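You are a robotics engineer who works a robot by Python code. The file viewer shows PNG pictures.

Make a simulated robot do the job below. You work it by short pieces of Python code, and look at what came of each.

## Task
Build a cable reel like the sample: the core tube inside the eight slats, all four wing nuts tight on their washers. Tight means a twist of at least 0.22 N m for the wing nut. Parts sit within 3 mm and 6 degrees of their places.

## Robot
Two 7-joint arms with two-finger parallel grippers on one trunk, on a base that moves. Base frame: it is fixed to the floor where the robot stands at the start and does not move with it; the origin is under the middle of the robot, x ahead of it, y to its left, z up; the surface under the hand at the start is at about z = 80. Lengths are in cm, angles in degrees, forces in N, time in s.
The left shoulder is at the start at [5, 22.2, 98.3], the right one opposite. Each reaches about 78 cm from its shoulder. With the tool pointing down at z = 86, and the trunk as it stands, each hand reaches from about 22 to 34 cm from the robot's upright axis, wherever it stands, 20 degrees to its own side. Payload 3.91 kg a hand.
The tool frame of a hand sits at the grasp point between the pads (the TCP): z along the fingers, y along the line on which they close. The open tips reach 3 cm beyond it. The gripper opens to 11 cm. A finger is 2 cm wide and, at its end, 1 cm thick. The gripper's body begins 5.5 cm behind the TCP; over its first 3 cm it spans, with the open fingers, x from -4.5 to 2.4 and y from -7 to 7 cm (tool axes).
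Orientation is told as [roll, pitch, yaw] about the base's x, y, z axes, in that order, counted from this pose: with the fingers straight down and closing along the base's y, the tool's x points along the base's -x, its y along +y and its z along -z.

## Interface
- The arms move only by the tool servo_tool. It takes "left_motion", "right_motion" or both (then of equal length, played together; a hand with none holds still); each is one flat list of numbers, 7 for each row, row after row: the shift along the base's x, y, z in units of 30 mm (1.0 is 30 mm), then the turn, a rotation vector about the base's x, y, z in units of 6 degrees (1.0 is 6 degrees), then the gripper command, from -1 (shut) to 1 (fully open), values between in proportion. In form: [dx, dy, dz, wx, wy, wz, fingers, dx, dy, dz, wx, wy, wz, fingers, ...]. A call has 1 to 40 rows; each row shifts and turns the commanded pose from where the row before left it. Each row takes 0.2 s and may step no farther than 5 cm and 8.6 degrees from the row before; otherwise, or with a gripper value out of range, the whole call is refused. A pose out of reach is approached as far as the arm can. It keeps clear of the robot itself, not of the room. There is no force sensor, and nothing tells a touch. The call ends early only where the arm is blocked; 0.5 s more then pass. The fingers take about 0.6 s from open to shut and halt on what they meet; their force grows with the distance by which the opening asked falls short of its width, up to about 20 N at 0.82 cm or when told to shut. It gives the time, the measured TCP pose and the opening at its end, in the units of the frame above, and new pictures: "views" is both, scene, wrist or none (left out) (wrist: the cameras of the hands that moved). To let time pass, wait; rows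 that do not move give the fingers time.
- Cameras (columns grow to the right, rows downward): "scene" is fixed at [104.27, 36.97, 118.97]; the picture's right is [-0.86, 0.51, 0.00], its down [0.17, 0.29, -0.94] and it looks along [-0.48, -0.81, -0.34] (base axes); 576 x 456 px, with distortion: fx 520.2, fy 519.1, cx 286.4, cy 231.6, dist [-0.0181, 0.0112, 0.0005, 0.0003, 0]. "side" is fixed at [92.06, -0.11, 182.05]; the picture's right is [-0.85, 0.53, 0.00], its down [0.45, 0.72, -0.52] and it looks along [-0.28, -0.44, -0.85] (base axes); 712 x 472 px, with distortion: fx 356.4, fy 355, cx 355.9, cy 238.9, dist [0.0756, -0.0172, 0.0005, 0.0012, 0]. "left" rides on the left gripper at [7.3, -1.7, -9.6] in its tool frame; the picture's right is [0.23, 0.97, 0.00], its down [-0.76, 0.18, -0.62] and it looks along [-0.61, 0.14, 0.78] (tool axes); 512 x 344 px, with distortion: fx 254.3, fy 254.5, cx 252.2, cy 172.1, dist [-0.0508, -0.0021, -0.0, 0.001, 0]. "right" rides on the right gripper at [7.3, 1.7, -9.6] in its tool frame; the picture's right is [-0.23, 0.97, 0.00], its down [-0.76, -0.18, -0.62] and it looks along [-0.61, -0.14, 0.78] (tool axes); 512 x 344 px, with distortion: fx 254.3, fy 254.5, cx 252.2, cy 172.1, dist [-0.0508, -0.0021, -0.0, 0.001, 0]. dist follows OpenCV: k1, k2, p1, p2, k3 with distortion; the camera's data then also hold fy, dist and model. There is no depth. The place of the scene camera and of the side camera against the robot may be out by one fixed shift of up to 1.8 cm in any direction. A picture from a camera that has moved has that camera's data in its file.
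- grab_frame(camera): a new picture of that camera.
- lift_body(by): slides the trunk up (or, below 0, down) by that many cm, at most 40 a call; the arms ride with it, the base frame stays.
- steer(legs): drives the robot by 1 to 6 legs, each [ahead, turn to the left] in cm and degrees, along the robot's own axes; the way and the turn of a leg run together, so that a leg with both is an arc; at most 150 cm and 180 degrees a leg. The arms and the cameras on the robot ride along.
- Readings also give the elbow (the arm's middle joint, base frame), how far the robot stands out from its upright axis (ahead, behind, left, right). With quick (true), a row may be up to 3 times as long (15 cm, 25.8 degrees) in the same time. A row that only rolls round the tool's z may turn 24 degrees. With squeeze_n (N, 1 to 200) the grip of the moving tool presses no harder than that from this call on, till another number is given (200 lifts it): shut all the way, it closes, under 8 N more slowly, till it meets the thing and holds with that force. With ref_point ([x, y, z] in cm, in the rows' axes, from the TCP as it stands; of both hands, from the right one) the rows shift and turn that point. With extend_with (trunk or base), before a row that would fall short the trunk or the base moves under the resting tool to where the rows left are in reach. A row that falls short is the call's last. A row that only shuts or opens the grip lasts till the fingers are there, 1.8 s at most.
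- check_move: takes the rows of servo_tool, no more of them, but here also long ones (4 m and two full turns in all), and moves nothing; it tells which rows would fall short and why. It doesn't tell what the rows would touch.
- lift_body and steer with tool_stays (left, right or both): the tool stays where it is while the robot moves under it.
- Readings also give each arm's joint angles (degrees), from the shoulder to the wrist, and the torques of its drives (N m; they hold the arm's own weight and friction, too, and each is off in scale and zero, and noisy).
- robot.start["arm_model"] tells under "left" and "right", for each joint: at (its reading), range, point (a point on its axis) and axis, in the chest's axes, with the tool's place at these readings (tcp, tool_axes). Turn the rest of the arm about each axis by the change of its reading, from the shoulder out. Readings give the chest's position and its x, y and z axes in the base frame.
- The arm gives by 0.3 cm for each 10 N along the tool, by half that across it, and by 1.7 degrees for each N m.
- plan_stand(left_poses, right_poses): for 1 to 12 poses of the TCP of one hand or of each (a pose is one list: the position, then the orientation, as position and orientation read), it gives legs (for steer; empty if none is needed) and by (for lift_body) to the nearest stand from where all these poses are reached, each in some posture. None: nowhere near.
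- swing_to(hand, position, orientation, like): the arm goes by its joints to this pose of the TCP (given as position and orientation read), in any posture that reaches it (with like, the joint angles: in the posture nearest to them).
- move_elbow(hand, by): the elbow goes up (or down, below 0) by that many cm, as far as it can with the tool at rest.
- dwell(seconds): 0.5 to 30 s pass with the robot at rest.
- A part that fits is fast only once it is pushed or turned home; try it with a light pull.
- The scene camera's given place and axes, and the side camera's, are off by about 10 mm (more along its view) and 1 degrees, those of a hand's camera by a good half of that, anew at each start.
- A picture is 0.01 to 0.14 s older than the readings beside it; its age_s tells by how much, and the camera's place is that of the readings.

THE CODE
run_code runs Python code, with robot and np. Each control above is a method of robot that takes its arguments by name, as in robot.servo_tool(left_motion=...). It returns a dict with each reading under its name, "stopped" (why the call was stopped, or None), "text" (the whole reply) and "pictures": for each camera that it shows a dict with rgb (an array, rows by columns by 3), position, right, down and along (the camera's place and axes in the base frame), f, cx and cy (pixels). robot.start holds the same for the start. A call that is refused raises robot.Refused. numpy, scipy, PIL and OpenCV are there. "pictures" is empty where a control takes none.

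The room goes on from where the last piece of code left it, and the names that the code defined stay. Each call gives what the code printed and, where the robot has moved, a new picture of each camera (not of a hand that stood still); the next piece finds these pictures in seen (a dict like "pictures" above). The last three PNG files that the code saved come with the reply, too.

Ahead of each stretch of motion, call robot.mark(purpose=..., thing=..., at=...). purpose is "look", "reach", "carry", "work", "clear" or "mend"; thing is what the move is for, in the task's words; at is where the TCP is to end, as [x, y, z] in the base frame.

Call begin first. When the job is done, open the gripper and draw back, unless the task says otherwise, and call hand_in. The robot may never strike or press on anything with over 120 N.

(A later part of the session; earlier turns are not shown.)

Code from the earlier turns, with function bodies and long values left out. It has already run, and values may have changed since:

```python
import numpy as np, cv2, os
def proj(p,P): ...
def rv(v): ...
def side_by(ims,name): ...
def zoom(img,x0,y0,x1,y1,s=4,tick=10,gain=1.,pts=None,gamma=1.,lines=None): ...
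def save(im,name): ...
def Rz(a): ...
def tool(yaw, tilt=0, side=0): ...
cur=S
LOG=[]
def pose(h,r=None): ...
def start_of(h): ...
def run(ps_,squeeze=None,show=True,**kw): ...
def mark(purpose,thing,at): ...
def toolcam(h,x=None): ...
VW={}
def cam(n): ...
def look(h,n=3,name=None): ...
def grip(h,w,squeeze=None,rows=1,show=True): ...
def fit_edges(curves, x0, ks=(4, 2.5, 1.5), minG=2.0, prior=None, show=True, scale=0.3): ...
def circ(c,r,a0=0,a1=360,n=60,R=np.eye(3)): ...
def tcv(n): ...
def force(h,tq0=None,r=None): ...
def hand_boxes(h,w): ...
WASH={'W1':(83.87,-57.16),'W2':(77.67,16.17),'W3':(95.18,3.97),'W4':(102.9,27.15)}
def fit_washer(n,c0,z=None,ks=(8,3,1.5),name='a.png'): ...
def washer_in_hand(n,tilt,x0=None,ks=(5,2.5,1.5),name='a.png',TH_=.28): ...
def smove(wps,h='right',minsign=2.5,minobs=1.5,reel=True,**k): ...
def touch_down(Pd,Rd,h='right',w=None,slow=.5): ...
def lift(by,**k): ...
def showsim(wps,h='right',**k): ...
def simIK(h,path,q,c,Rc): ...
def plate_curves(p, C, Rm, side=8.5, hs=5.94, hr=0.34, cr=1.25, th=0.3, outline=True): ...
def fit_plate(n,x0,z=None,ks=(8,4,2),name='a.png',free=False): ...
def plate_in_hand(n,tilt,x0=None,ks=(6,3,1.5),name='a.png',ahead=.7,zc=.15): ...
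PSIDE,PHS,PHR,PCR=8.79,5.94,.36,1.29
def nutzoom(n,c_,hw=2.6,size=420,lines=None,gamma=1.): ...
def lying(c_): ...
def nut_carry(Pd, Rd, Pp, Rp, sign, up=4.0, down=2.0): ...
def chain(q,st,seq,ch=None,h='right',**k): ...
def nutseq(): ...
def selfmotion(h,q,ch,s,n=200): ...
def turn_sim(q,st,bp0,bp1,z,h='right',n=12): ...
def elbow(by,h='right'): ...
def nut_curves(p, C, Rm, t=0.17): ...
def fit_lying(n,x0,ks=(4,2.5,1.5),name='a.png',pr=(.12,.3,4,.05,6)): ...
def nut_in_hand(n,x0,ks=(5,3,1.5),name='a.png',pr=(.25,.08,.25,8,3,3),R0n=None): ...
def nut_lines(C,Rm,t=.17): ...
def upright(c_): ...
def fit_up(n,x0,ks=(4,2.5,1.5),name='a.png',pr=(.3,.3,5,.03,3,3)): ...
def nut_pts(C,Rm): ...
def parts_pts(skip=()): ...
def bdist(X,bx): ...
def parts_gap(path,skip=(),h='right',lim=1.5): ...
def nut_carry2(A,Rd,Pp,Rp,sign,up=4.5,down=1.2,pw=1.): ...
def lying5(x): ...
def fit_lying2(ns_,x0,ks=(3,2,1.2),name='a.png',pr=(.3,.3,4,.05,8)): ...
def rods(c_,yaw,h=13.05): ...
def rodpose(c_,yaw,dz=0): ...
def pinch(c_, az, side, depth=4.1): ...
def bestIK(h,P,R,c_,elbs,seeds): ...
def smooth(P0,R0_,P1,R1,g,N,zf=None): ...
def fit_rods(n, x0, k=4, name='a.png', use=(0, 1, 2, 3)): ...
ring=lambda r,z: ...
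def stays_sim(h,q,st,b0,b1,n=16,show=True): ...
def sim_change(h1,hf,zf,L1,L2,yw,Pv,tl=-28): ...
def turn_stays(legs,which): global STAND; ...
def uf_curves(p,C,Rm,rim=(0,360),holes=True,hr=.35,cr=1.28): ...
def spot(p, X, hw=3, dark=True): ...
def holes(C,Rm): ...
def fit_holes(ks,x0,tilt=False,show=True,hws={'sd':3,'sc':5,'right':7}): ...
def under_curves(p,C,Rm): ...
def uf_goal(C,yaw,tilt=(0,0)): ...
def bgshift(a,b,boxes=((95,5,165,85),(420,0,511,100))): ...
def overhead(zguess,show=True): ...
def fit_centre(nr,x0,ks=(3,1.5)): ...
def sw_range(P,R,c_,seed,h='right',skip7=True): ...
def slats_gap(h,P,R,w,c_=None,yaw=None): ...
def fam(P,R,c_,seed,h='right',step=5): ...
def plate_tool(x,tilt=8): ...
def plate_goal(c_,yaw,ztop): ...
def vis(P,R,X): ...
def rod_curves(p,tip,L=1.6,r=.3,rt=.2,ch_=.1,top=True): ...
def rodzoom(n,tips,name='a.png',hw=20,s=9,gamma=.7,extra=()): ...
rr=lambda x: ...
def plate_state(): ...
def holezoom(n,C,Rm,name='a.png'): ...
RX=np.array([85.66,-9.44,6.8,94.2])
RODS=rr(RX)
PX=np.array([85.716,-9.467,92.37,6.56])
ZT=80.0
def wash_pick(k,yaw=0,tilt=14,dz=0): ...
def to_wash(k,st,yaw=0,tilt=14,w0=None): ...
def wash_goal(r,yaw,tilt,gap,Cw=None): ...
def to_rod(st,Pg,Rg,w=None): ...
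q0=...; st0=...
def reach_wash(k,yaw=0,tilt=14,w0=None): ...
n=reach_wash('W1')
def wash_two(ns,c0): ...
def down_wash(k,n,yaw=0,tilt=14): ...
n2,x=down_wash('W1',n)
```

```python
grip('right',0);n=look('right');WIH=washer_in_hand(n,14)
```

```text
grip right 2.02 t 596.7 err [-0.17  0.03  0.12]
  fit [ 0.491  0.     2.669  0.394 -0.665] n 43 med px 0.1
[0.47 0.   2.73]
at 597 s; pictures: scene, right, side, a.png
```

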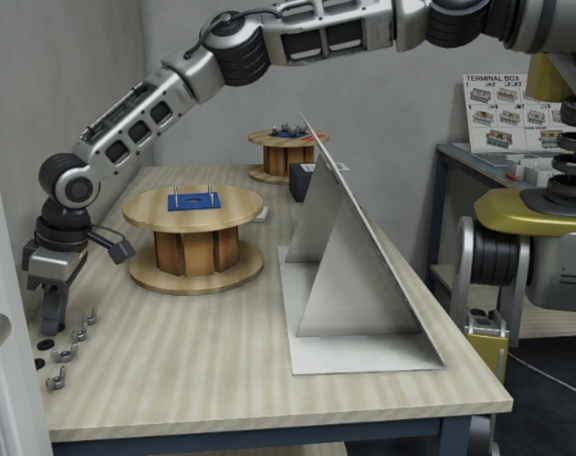

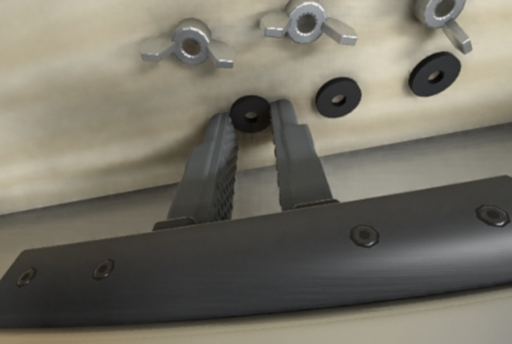

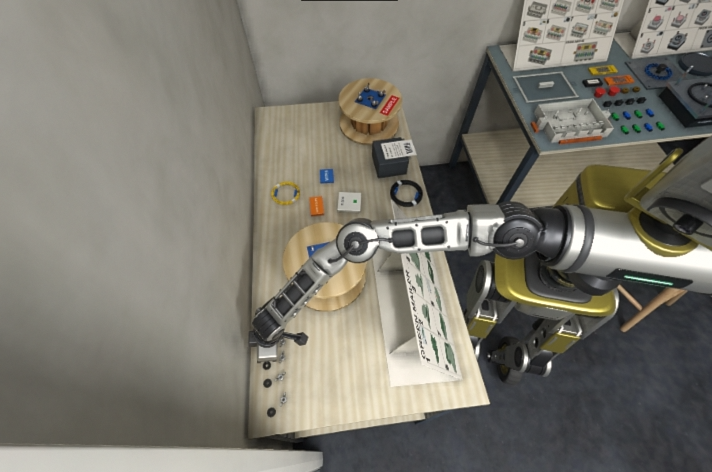

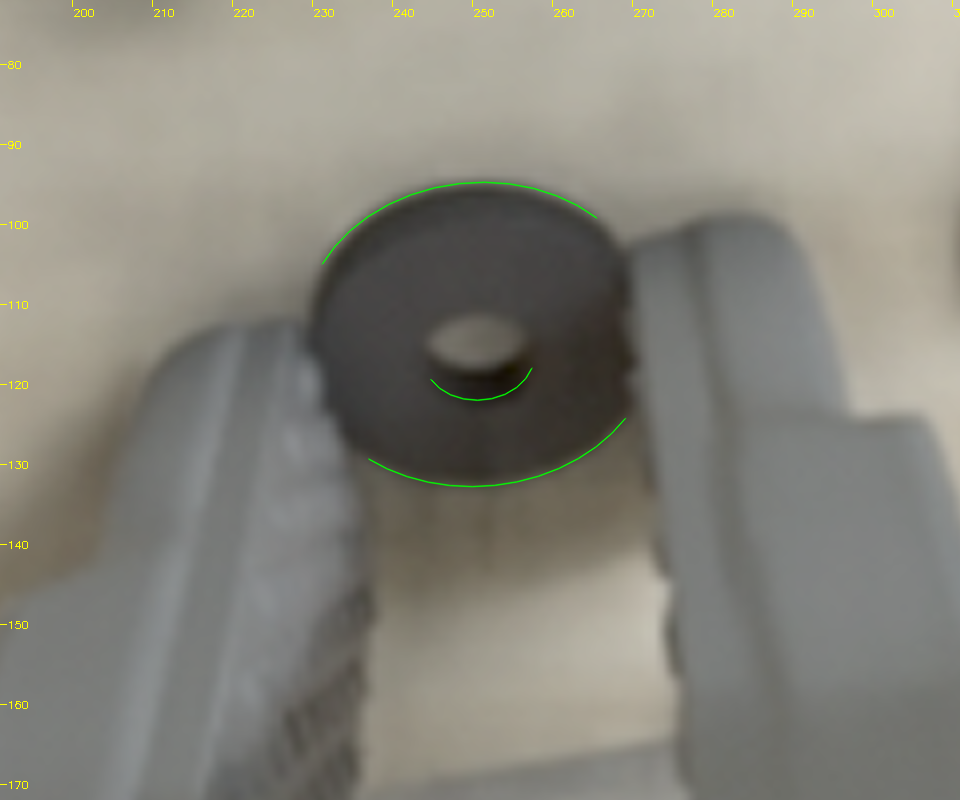

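```python
def wash_tool(x,tilt=14): return np.array(x[:3]),rv(np.radians([x[3],x[4],0]))@tool(0,tilt).T
def wash_goal2(tip,yaw,gap,tilt=14):
    R=tool(yaw,tilt);return tip+[0,0,gap+.28]-R@CW,R
def occluded(n,X,held=None,m=.15):
    # True where the hand or a held thing hides X
    v=VW[n];tc=tcv(n);o=np.array(tc['position']);Xt=(X-v['P'])@v['R'];uv=proj(tc,Xt);d=Xt-o
    hid=(uv[:,1]>245-uv[:,0]*.14-6)|(uv[:,1]<2)|(uv[:,0]<2)|(uv[:,0]>509)
    bx=list(hand_boxes('right',v['w'])[4:]+[[-m,-m,-m],[m,m,m+.1]])+list(held or [])
    for lo,hi in bx:
        t0=(np.array(lo)-o)/d;t1=(np.array(hi)-o)/d;a=np.minimum(t0,t1).max(1);b=np.maximum(t0,t1).min(1);hid|=(a<b)&(a<1)
    return hid
ONROD={}
def top_curves(p,x,dpl):
    # rods and the plate, x = u,v,yaw,ztip
    o=[]
    for k,t in enumerate(rr(x)):
        if ONROD.get(k)=='nut': continue
        o+=rod_curves(p,t,L=1.2 if k in ONROD else 1.5)
    pc=plate_curves(p,np.array([x[0]+dpl[0],x[1]+dpl[1],x[3]-1.82]),Rz(x[2]+dpl[2]),PSIDE,PHS,PHR,PCR)
    return o,pc[:4]+pc[-1:]
DPL=np.array([.06,-.03,-.3])
def fit_top(n,x0,held=None,ks=(5,3,1.5),name='a.png',skip=None):
    p=cam(n);x0=np.r_[x0[:4],DPL]
    al=lambda x:sum(top_curves(p,x[:4],x[4:]),[])
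    M=[~occluded(n,c_[1],held)&(~skip(c_[1]) if skip else True) for c_ in al(x0)]
    cv_=lambda x:[(p,c_[1][m],c_[2][m]) for c_,m in zip(al(x),M) if m.sum()>0]
    x=fit_edges(cv_,x0,ks,prior=lambda y:np.r_[(y[:4]-x0[:4])/[.3,.3,1,.1],(y[4:]-DPL)/[.02,.02,.2]])
    im=zoom(p['rgb'],60,0,460,230,3,50,gamma=.8,pts=np.vstack([proj(p,c_[1]) for c_ in cv_(x)]));save(im,name);return x[:4]
def wash_box(): return [(CW-[1.2,1.2,.4],CW+[1.2,1.2,.7])]
def wash_off(tip):
    P,R=pose('right');Cb=P+R@CW-[0,0,.28];print(' washer-rod',(Cb-tip).round(2));return Cb-tip
def carry_wash(k,r_,yaw,gap=.45):
    global RX,RODS
    mark('carry','washer',wash_goal2(RODS[r_],yaw,-1.8)[0]);WASH.pop(k,None)
    Pg,Rg=wash_goal2(RODS[r_],yaw,gap);smove(to_rod(start_of('right'),Pg,Rg),minobs=.3,v=3.2)
    n=look('right');x=fit_top(n,RX,wash_box());return n,x
CW=np.array([.475,0,2.70])
n,x=carry_wash('W1',2,-45);wash_off(rr(x)[2]);WIH=washer_in_hand(n,14,WIH,name='b.png')
```

```text
guard 18 rows; arm-sign 7.4 err 0.02 {'sign': 6.7, 'wall': 2.6, 'reel': 0.46} zmin 80.3 q [31, 139, -105, 114, 100, -24, 89] sw 69 q6min 24.0
  r at [ 82.73 -12.64  97.58] err [-0.19 -0.04 -0.08] [-0.1 -0.1  0.3] w 1.97 q [31.3, 138.6, -105.9, 114.6, 98.3, -23.2, 89.7] el [ 65.1 -11.7 140.9]
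  t 600.6 rows 18 chest z 123.31
  fit [85.535 -9.48   5.84  94.235  0.133 -0.065  0.767] n 96 med px 0.22
 washer-rod [-0.01 -0.05  0.33]
  fit [0.361 0.004 2.677 0.908 0.132] n 43 med px 0.08
[0.47 0.   2.73]
at 601 s; pictures: scene, right, side, a.png, b.png
```

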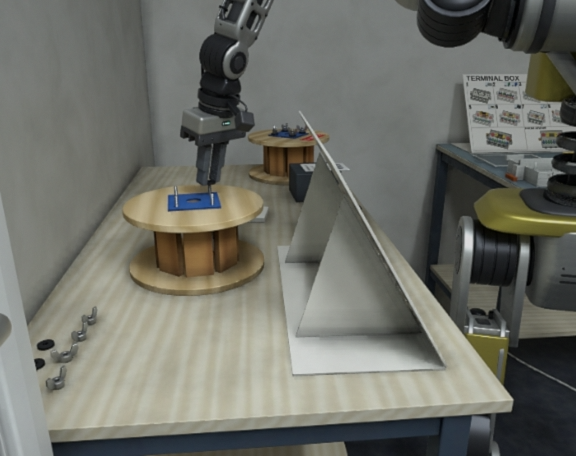

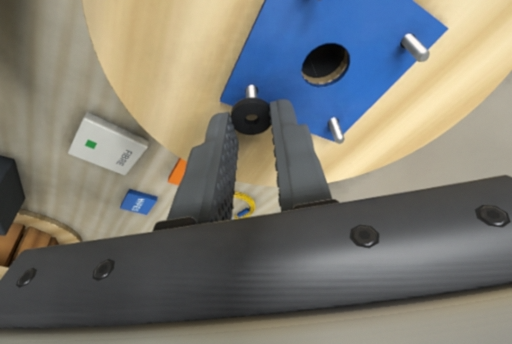

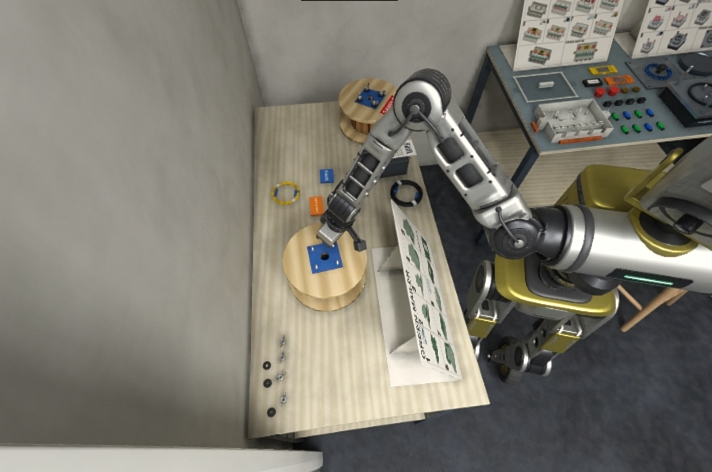

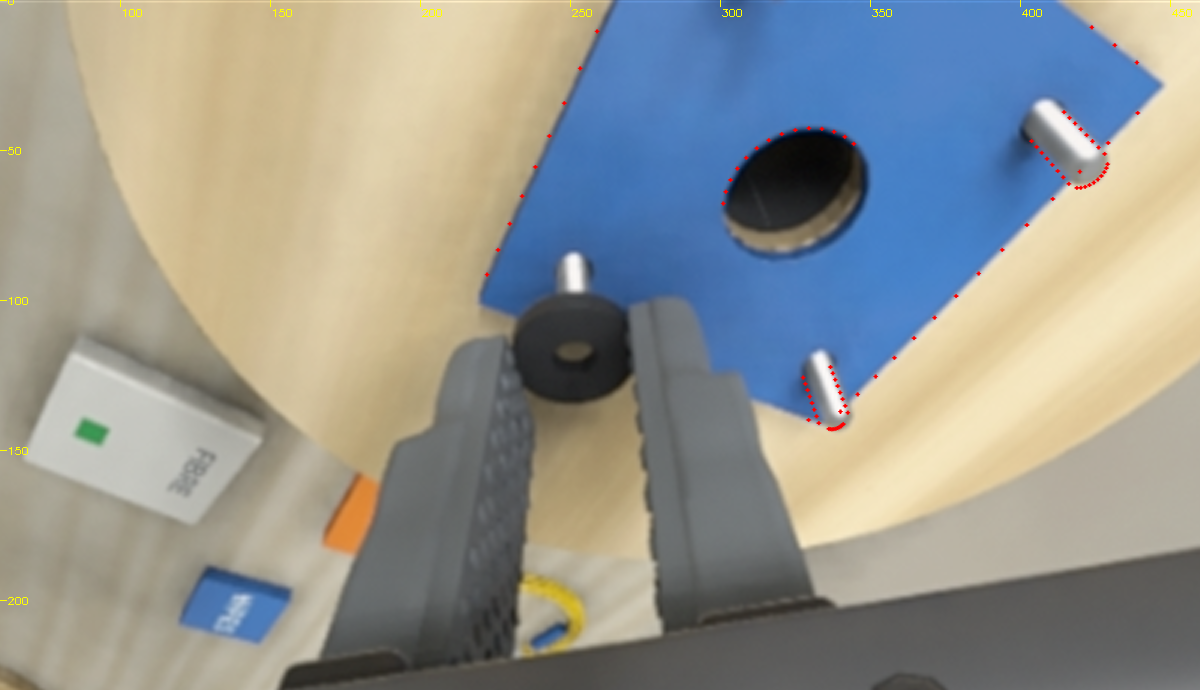

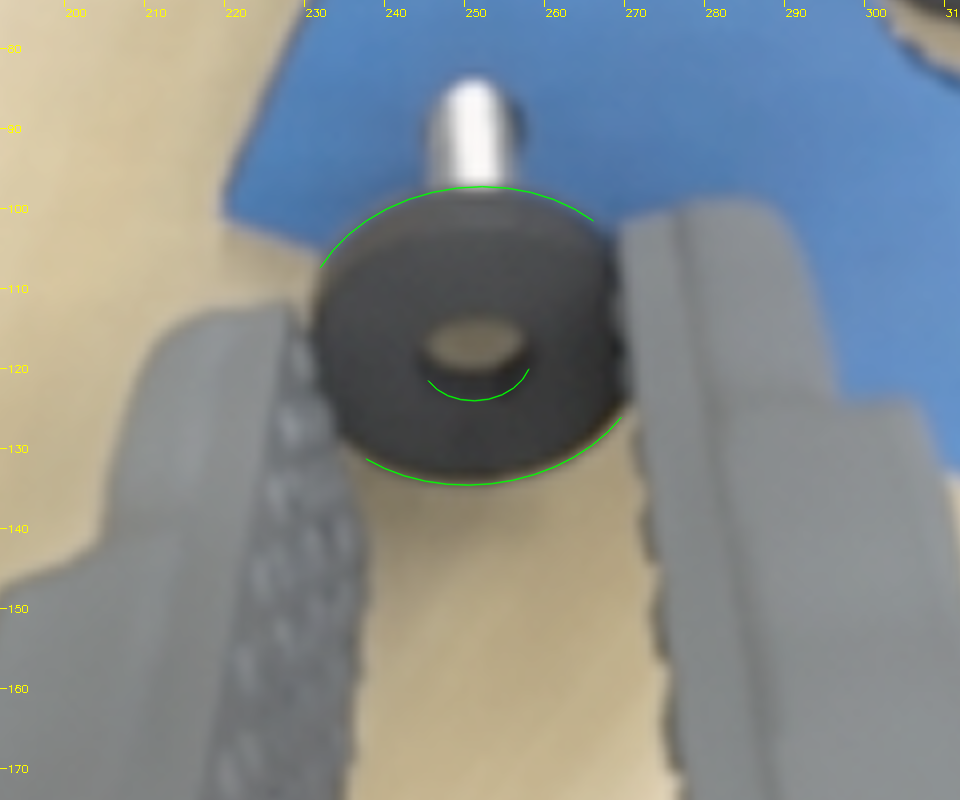

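```python
def fit_pl(n,held=None,x0=None,ks=(5,3,1.5),skip=None):
    p=cam(n);x0=np.array(PX if x0 is None else x0,float)
    def al(x):
        pc=plate_curves(p,x[:3],Rz(x[3]),PSIDE,PHS,PHR,PCR);return pc[:4]+pc[-1:]
    def okm(X):
        m=~occluded(n,X,held);o=p['position']
        for k,t in enumerate(RODS):
            r_={'nut':1.9,'wash':1.2}.get(ONROD.get(k),.45)
            for z in np.linspace(92.4,94.8 if ONROD.get(k)=='nut' else 94.3,8):
                rz=r_ if (z<92.8 or ONROD.get(k)=='nut') else .45
                Y=o+(X-o)*((z-o[2])/(X[:,2]-o[2]))[:,None];m&=np.linalg.norm(Y[:,:2]-t[:2],axis=1)>rz
        return m
    M=[okm(c_[1]) for c_ in al(x0)]
    cv_=lambda x:[(p,c_[1][m],c_[2][m]) for c_,m in zip(al(x),M) if m.sum()>0]
    x=fit_edges(cv_,x0,ks,prior=lambda y:(y-x0)/[.3,.3,.1,.5]);return x,np.vstack([proj(p,c_[1]) for c_ in cv_(x)])
def rod_from_plate(xp): return np.array([xp[0]-DPL[0],xp[1]-DPL[1],xp[3]-DPL[2],xp[2]+1.82])
def show_target(n,tip,pts=None,name='a.png',extra=()):
    p=cam(n);L=[proj(p,c_[1]) for c_ in rod_curves(p,tip,L=1.8)]+[proj(p,circ(tip-[0,0,1.82],.3,0,375,25)[0]),proj(p,circ(tip,.18,0,375,25)[0])]+[proj(p,e) for e in extra]
    a=zoom(p['rgb'],215,60,290,145,8,10,gamma=.7,lines=L);b=zoom(p['rgb'],60,0,460,230,1.7,50,gamma=.8,pts=pts);side_by([a,b],name)
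xp,pts=fit_pl(n,wash_box());xr=rod_from_plate(xp);print(xr.round(3),rr(xr)[2].round(3));show_target(n,rr(xr)[2],pts)
CW=np.array([WIH[0]-.015,WIH[1],WIH[2]+.03]);wash_off(rr(xr)[2])
```

```text
fit [85.671 -9.546 92.409  6.62 ] n 42 med px 0.11
[85.611 -9.516  6.92  94.229] [ 83.02  -12.822  94.229]
 washer-rod [-0.05 -0.05  0.36]
at 601 s; pictures: a.png
```

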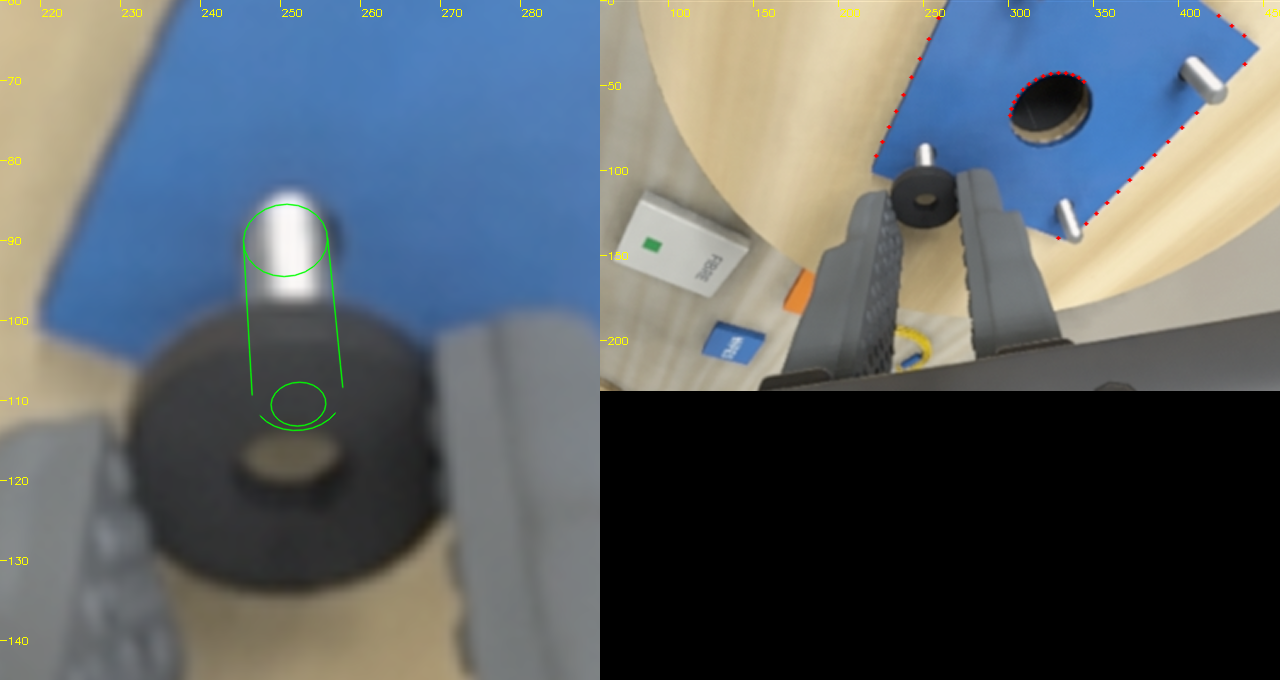

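```python
TIP=rr(xr)[2]
def sink(e,dz,n=5,w=0):
    tq0=np.array(cur['right_joint torques']);Pc,Rc=start_of('right')
    run({'right':[(Pc+[-e[0],-e[1],-dz*(k/n)**1.4],Rc,w) for k in range(1,n+1)]});print(' F',force('right',tq0)[0])
sink(wash_off(TIP),.95);wash_off(TIP);n=look('right');save(zoom(VW[n]['rgb'],200,60,310,160,8,10,gamma=.7),'a.png')
```

```text
washer-rod [-0.05 -0.05  0.36]
  r at [ 83.03 -12.61  97.11] err [ 0.05 -0.05  0.39] [-0.2 -0.6  0.3] w 2.0 q [30.7, 137.5, -106.0, 114.1, 96.9, -22.2, 91.6] el [ 65.8 -11.5 140.6]
  t 601.9 rows 5 chest z 123.24
 F [ 0.2 -1.8 12.3]
 washer-rod [ 0.26 -0.02 -0.11]
at 602 s; pictures: scene, right, side, a.png
```

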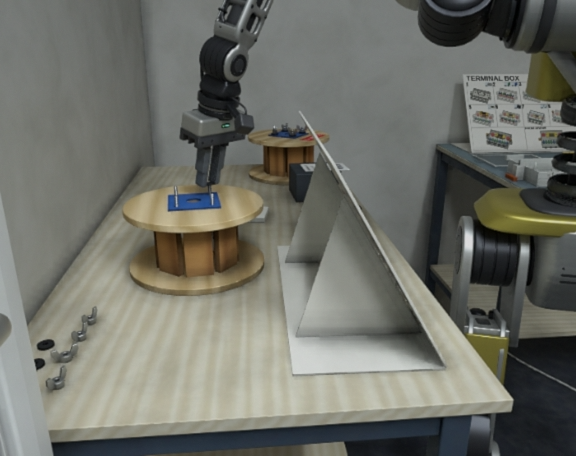

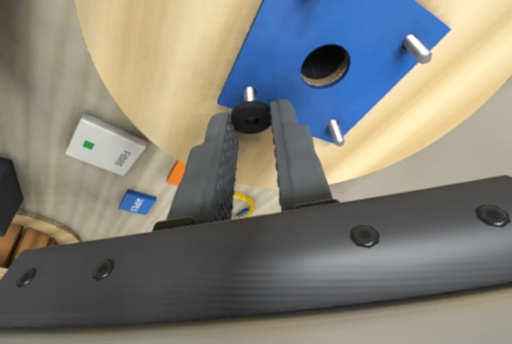

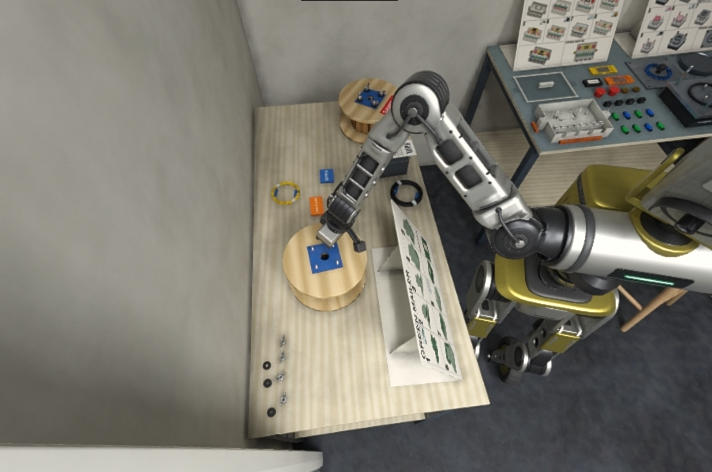

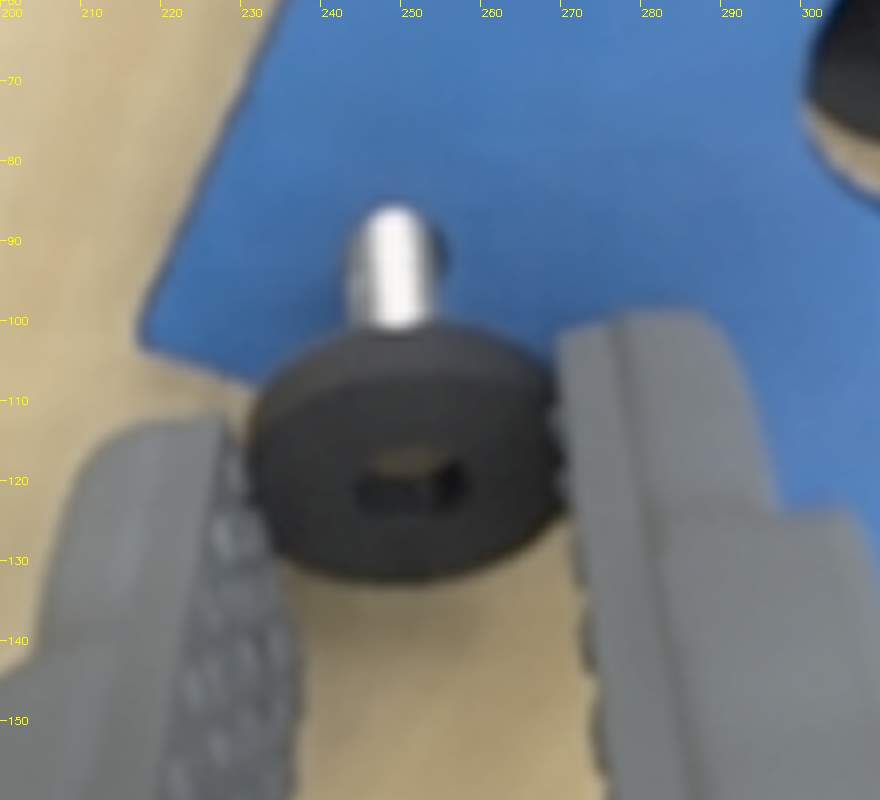

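```python
xp2,pts=fit_pl(n,wash_box(),xp);xr2=rod_from_plate(xp2);TIP2=rr(xr2)[2];print(TIP2.round(3),TIP.round(3))
def washer_in_hand2(n,x0,ks=(4,2.5,1.5),name='a.png',pr=(.3,.05,.1,2,10),TH_=.28,tilt=14):
    tc=tcv(n);Rt=tool(0,tilt).T;x0=np.array(x0,float)
    def cv_(x):
        Rm=rv(np.radians([x[3],x[4],0]))@Rt;C=np.array(x[:3])
        return [(tc,*circ(C,1.1,-55,62,14,Rm)),(tc,*circ(C-Rm[:,2]*TH_,1.1,120,165,7,Rm)),(tc,*circ(C-Rm[:,2]*TH_,1.1,200,245,7,Rm)),(tc,*circ(C-Rm[:,2]*TH_,.35,-40,50,6,Rm)),(tc,*circ(C,.35,140,230,6,Rm))]
    x=fit_edges(cv_,x0,ks,prior=lambda y:(y-x0)/np.array(pr));u_,v_=proj(tc,x[None,:3])[0]
    save(zoom(tc['rgb'],u_-45,v_-40,u_+45,v_+35,10,10,gamma=.5,lines=[proj(tc,c_[1]) for c_ in cv_(x)]),name);return x
W2_=washer_in_hand2(n,[.36,0,2.65,0,10])
P,R=pose('right');Cw,Rw=wash_tool(W2_);print('bottom centre - tip',(P+R@(Cw-Rw[:,2]*.28)-TIP2).round(2),'normal',(R@Rw[:,2]).round(3))
print([ (l['clock'],l['right_joint angles'],l['right_position']) for l in LOG[-3:]])
```

```text
fit [85.837 -9.488 92.308  6.572] n 42 med px 0.12
[ 83.184 -12.761  94.128] [ 83.02  -12.822  94.229]
  fit [ 0.32  -0.001  2.615  0.697  9.342] n 44 med px 0.1
bottom centre - tip [ 0.07 -0.05  0.09] normal [ 0.113 -0.102  0.988]
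[(596.7, [33.3, 79.8, -75.3, 46.5, 104.6, -42.9, 36.1], [98.9, -33.92, 83.17]), (600.6, [31.3, 138.6, -105.9, 114.6, 98.3, -23.2, 89.7], [69.58, -46.37, 97.62]), (601.9, [30.7, 137.5, -106.0, 114.1, 96.9, -22.2, 91.6], [69.68, -46.43, 97.14])]
at 602 s; pictures: a.png
```

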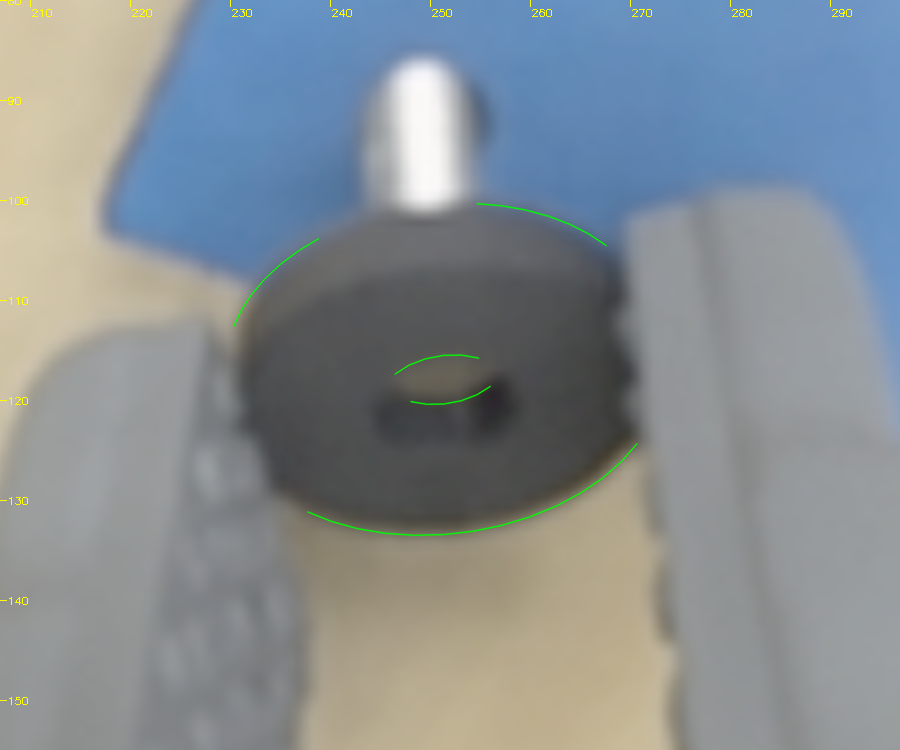

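```python
mark('mend','washer',pose('right')[0])
def los_fix(x,dd):
    o=np.array(toolcam('right')['position']);d=x[:3]-o;return x[:3]+d/np.linalg.norm(d)*dd
Cw=los_fix(W2_,.13);Rw=wash_tool(W2_)[1];CB=Cw-Rw[:,2]*.28;print(Cw.round(2))
Pc,Rc=start_of('right');fw=Rz(-45)@[1,0,0];Cc=Pc+Rc@CB
Rn=tool(-45,20)@tool(-45,14).T@Rc;Pn=Cc-fw*.12+[0,0,.62]-Rn@CB
run({'right':[(Pc+[0,0,.5],Rc,0)]+smooth(Pc+[0,0,.5],Rc,Pn,Rn,0,3)})
def wash_check(r_,W0,dd=.13):
    n=look('right');xp,pts=fit_pl(n,wash_box());tip=rr(rod_from_plate(xp))[r_];Wx=washer_in_hand2(n,W0,name='b.png');show_target(n,tip,pts)
    P,R=pose('right');Rw=wash_tool(Wx)[1];e=P+R@(los_fix(Wx,dd)-Rw[:,2]*.28)-tip;f=-R[:,0].copy();f[2]=0;f/=np.linalg.norm(f)
    print(n,'washer-tip',e.round(2),'ahead',(e@f).round(2),'left',np.cross(f,e)[2].round(2),'normal',(R@Rw[:,2]).round(3));return e,Wx,xp
e,W2_,xp=wash_check(2,W2_)
```

```text
[ 0.26 -0.02  2.73]
  r at [ 82.45 -12.26  97.24] err [-0.22 -0.   -0.04] [ 0.1 -0.   0.1] w 1.99 q [23.3, 136.8, -103.6, 119.2, 73.1, -19.4, 119.1] el [ 66.8  -9.2 141.4]
  t 603.1 rows 4 chest z 123.26
  fit [85.663 -9.531 92.406  6.659] n 44 med px 0.12
  fit [ 0.301 -0.008  2.627  0.779 10.807] n 41 med px 0.07
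R253 washer-tip [-0.1   0.05  0.08] ahead -0.11 left -0.03 normal [ 0.068 -0.051  0.996]
at 603 s; pictures: scene, right, side, b.png, a.png
```

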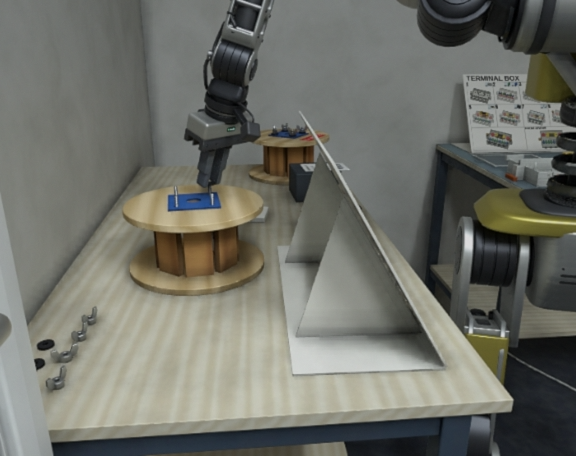

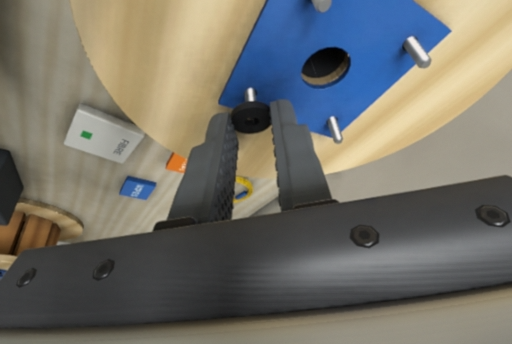

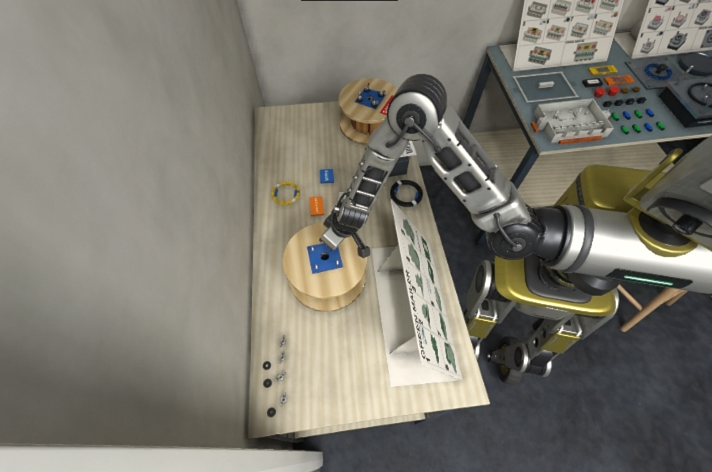

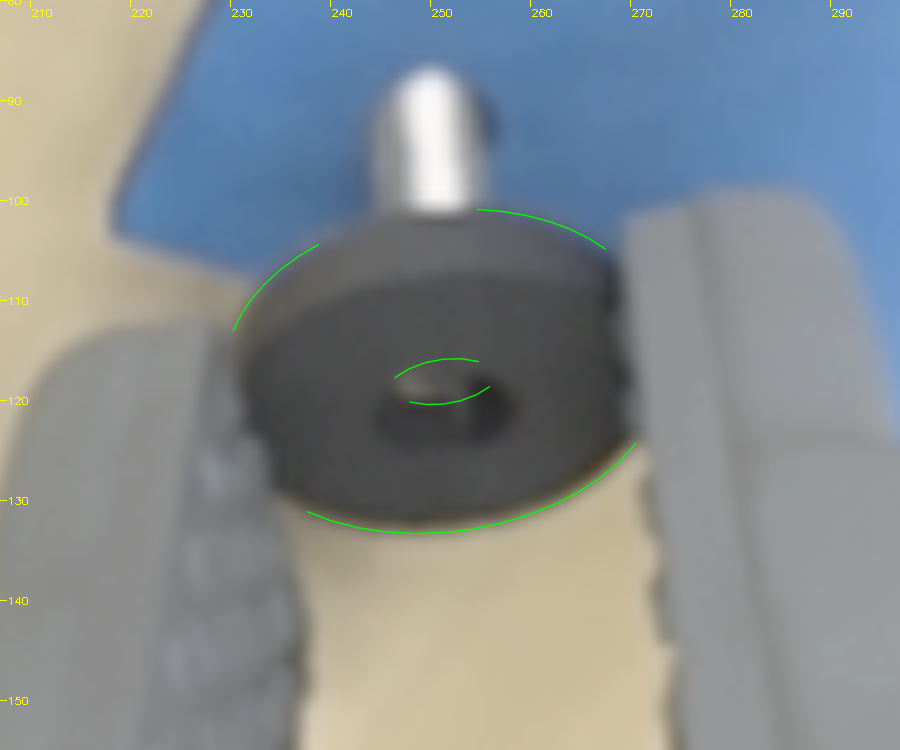

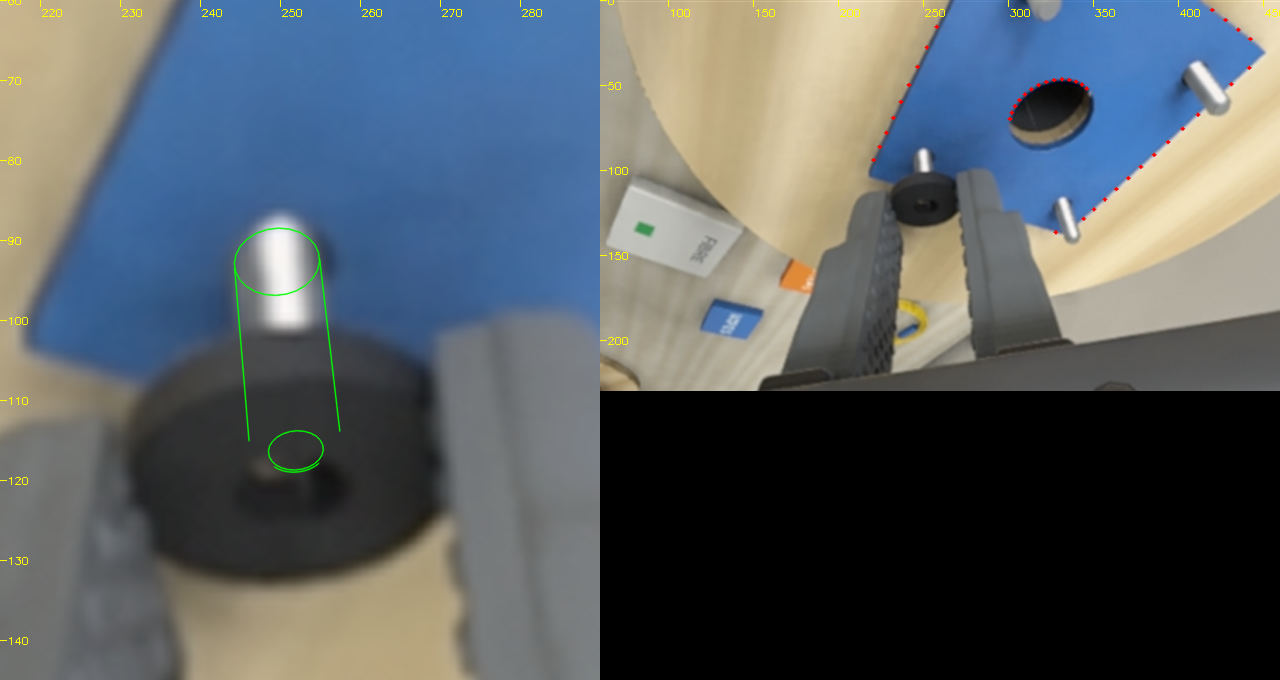

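```python
mark('carry','washer',pose('right')[0]-[0,0,1.8])
sink(e*.4,.55,n=4);e,W2_,xp=wash_check(2,W2_)
```

```text
r at [ 82.6  -12.38  96.74] err [-0.11 -0.1   0.01] [ 0.  -0.1  0.3] w 1.99 q [24.2, 135.9, -104.3, 118.5, 71.8, -19.6, 119.9] el [ 66.8  -9.5 141. ]
  t 604.1 rows 4 chest z 123.26
 F [ 1.1  0.1 -0.9]
  fit [85.73  -9.54  92.429  6.64 ] n 45 med px 0.11
  fit [ 0.308  0.     2.597  0.991 11.288] n 40 med px 0.07
R254 washer-tip [-0.02 -0.04 -0.42] ahead 0.01 left -0.04 normal [ 0.076 -0.054  0.996]
at 604 s; pictures: scene, right, side, b.png, a.png
```

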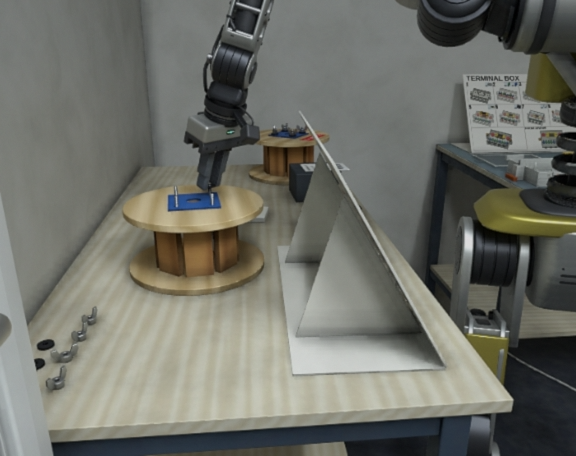

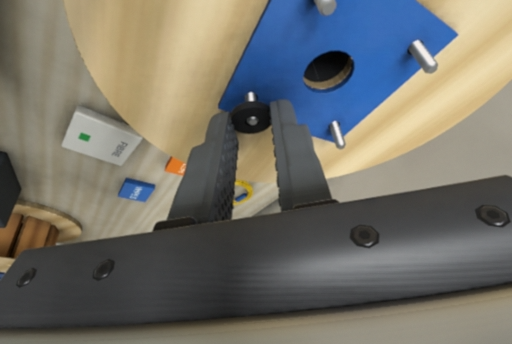

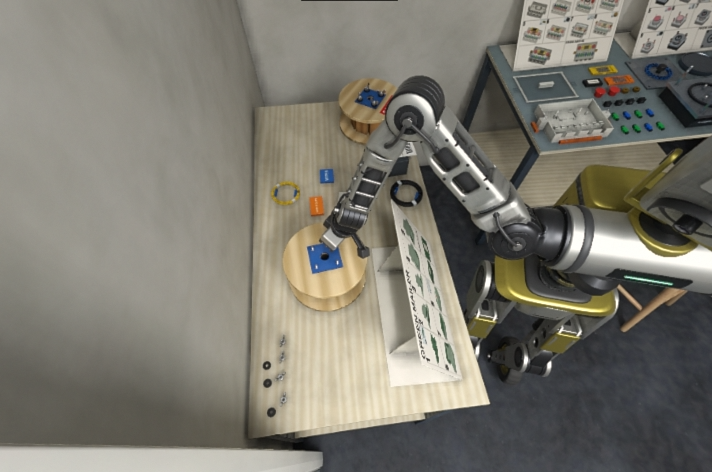

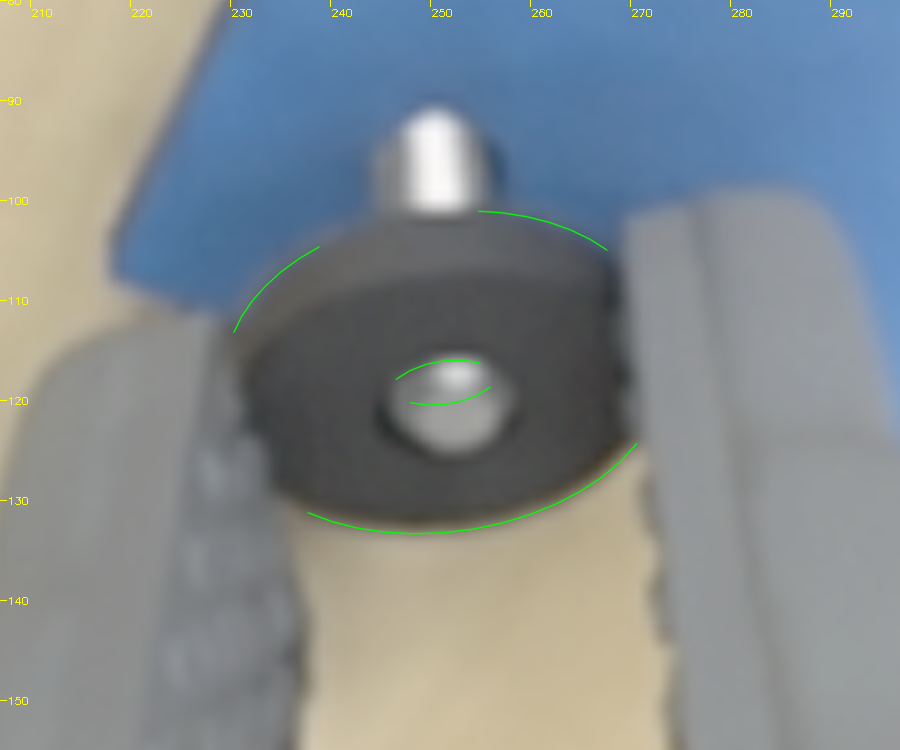

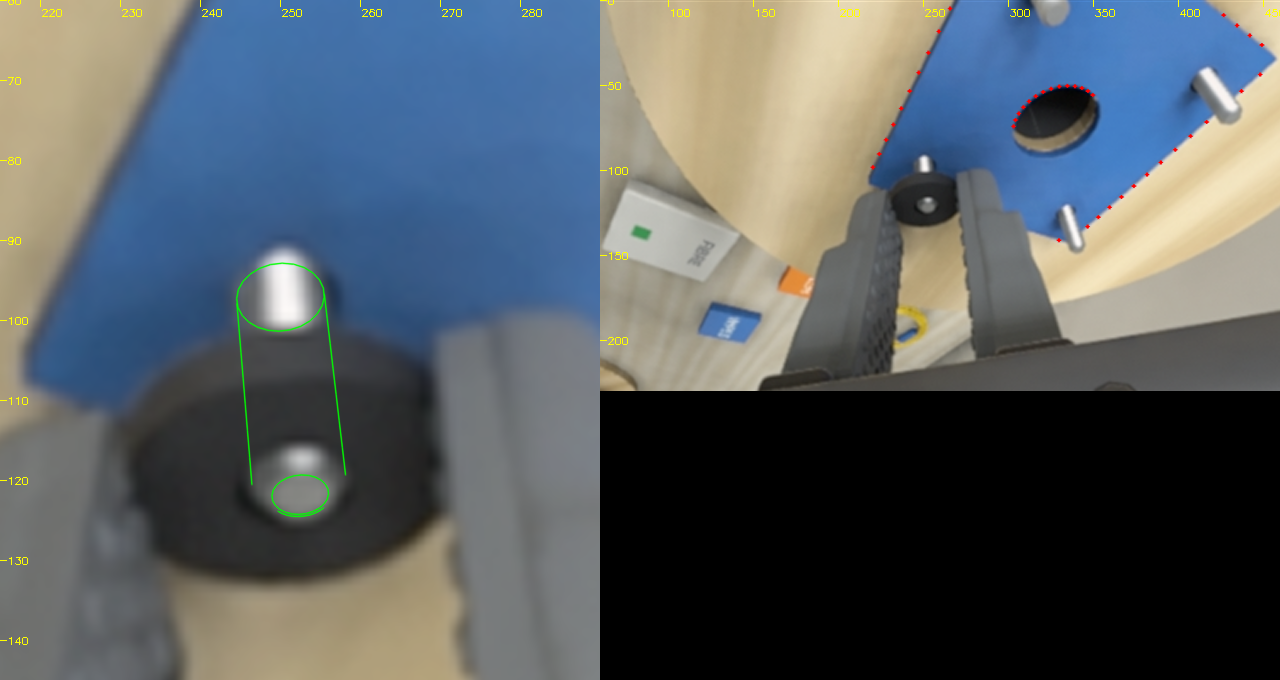

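```python
def wash_finish(r_,xp,e):
    P,R=pose('right');low=(P+R@[.94,0,2.95])[2]-xp[2];dz=min(low-.08,1.82+e[2]-.1);print(' finger over plate',low.round(2),'dz',round(dz,2))
    tq0=np.array(cur['right_joint torques']);Pc,Rc=start_of('right');run({'right':smooth(Pc,Rc,Pc+[-e[0]*.5,-e[1]*.5,-dz],Rc,0,4)});print(' F',force('right',tq0)[0])
    mark('clear','washer',pose('right')[0]+[0,0,3]);grip('right',3.2);ONROD[r_]='wash'
    n=look('right');save(zoom(VW[n]['rgb'],190,50,320,170,7,10,gamma=.7),'a.png');return n
n=wash_finish(2,xp,e)
```

```text
finger over plate 1.22 dz 1.14
  r at [ 82.6  -12.25  95.61] err [-0.12  0.01  0.02] [ 0.1 -0.1  0.2] w 1.99 q [26.6, 134.2, -105.6, 117.9, 68.0, -20.9, 123.1] el [ 67.6  -9.9 140.3]
  t 605.2 rows 4 chest z 123.26
 F [-0.8 -0.3  2.1]
  grip right 3.17 t 605.8 err [-0.15 -0.01 -0.01]
at 606 s; pictures: scene, right, side, a.png
```

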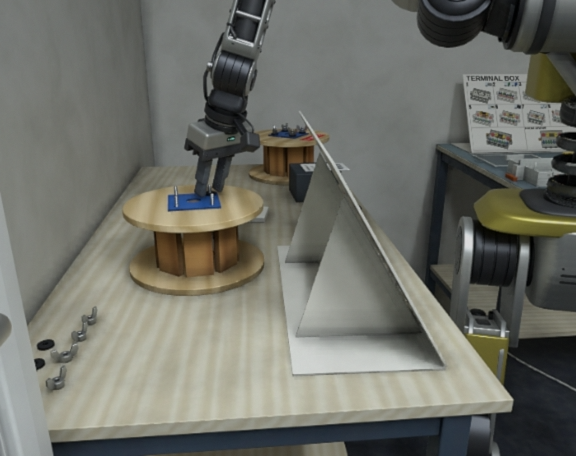

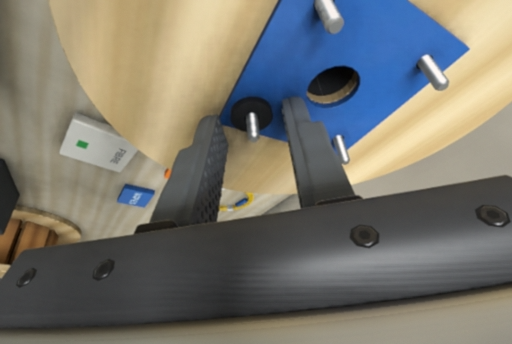

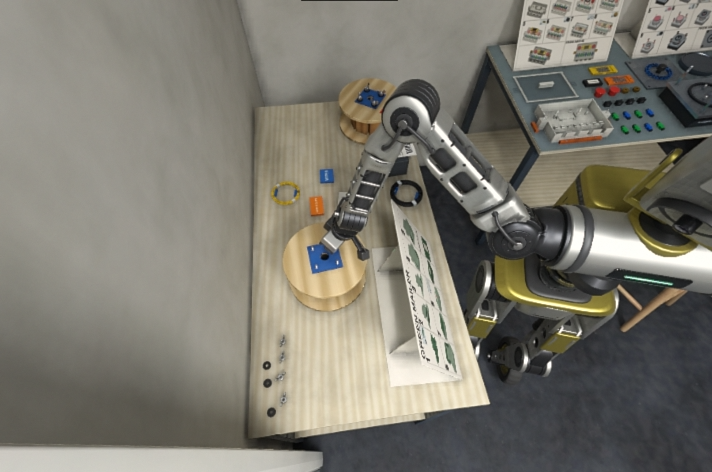

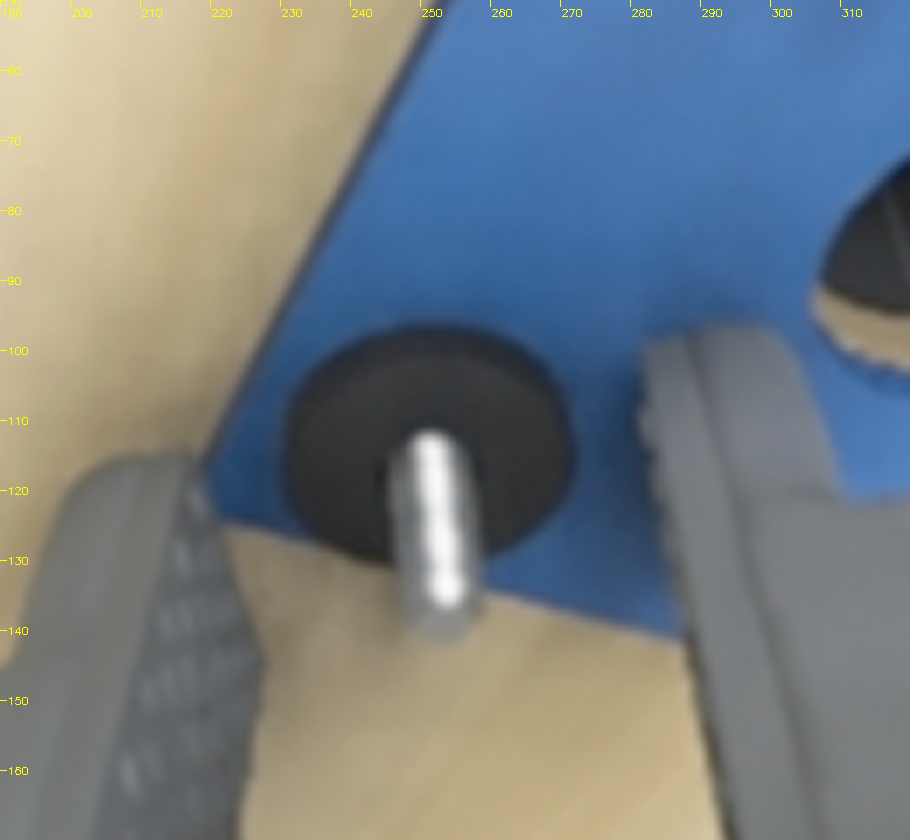

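```python
CW=np.array([.42,0,2.78])
def sim_w(order,q=None,st=None):
    q=cur['right_joint angles'] if q is None else q;st=st or start_of('right')
    for k,r_,yaw,py in order:
        q,st=chain(q,st,[(k,to_wash(k,st,py)),('down',[(*wash_pick(k,py),3.)])],v=3.5)
        print('   gaps',parts_gap([(*wash_pick(k,py,dz=d),3.2) for d in(0,1,2)],skip=(k,)))
        Pg,Rg=wash_goal2(RODS[r_],yaw,.3);q,st=chain(q,st,[('rod%d'%r_,to_rod(st,Pg,Rg)+[(Pg-[0,0,2.1],Rg,2.)])])
    return q,st
sim_w([('W3',1,-45,0),('W2',3,0,0),('W4',0,0,0)])
```

```text
W3 16 arm-sign 6.5 err 0.01 {'sign': 5.8, 'wall': 2.7} reel 0.0 zmin 82.3 q [28, 77, -54, 47, 88, -53, 42] sw 18 maxstep 10.0
down 3 arm-sign 5.1 err 0.02 {'sign': 25.9, 'wall': 2.6} reel 10.81 zmin 79.9 q [28, 73, -54, 42, 88, -51, 40] sw 18 maxstep 3.0
   gaps {'W2': 0.73}
rod1 18 arm-sign 5.4 err 0.02 {'sign': 5.7, 'wall': 2.6} reel 0.0 zmin 80.4 q [15, 132, -93, 120, 86, -18, 115] sw 77 maxstep 9.0
W2 16 arm-sign 4.0 err 0.02 {'sign': 5.7, 'wall': 2.8} reel 0.0 zmin 82.3 q [30, 68, -38, 42, 71, -61, 43] sw -1 maxstep 11.0
down 3 arm-sign 2.9 err 0.02 {'sign': 25.6, 'wall': 2.7} reel 14.43 zmin 79.9 q [31, 64, -38, 36, 70, -59, 40] sw -3 maxstep 3.0
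   gaps {'W3': 0.73}
rod3 19 arm-sign 3.1 err 0.01 {'sign': 8.6, 'wall': 2.8} reel 0.0 zmin 80.4 q [43, 133, -110, 100, 121, -22, 19] sw 62 maxstep 12.0
W4 18 arm-sign 1.7 err 0.01 {'sign': 8.6, 'wall': 3.8} reel 0.0 zmin 82.3 q [41, 54, -25, 32, 49, -68, 41] sw -28 maxstep 21.0
down 3 arm-sign 1.2 err 0.01 {'sign': 24.8, 'wall': 3.8} reel 20.29 zmin 79.9 q [45, 50, -26, 22, 48, -63, 36] sw -31 maxstep 5.0
   gaps {}
rod0 19 arm-sign 1.3 err 0.01 {'sign': 7.8, 'wall': 3.8} reel 0.0 zmin 80.4 q [28, 130, -99, 108, 115, -16, 36] sw 69 maxstep 24.0
at 606 s; pictures: none, as the robot has not moved
```

```python
ZT=80.05
n=reach_wash('W3');n2,x=down_wash('W3',n)
save(zoom(VW[n2]['rgb'],170,40,340,170,6,10,gamma=.7),'a.png')
```

```text
guard 16 rows; arm-sign 6.5 err 0.01 {'sign': 5.8, 'wall': 2.7} zmin 82.4 q [28, 77, -54, 48, 88, -53, 42] sw 19 q6min 20.0
  r at [103.98  15.7   85.72] err [-0.04  0.16  0.18] [ 0.2 -0.   0.2] w 3.17 q [27.8, 76.9, -52.9, 47.9, 87.6, -53.2, 42.2] el [ 77.3   1.4 116.6]
  t 609.5 rows 16 chest z 123.26
  fit [104.304  15.514   1.113   0.33 ] n 42 med px 0.14
R256 [104.3   15.51   1.11   0.33] was [104.23  15.54]
 guard 5 rows; arm-sign 4.9 err 0.02 {'sign': 25.8, 'wall': 2.5, 'reel': 10.76} zmin 79.8 q [28, 72, -53, 41, 87, -52, 39] sw 17 q6min 52.0
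  r at [104.08  15.29  83.12] err [-0.06 -0.07  0.15] [ 0.2 -0.   0.2] w 2.96 q [27.6, 72.6, -52.7, 41.8, 87.6, -51.4, 39.1] el [ 76.9   2.9 114.3]
  t 610.8 rows 5 chest z 123.2
  off [-0.02 -0.23 -0.03] F [-1.  -0.5  4.1]
  fit [104.267  15.478  80.378] n 60 med px 0.25
 washer top in tool [0.48 0.19 2.7 ] finger low z 80.03
at 611 s; pictures: scene, right, side, a.png
```

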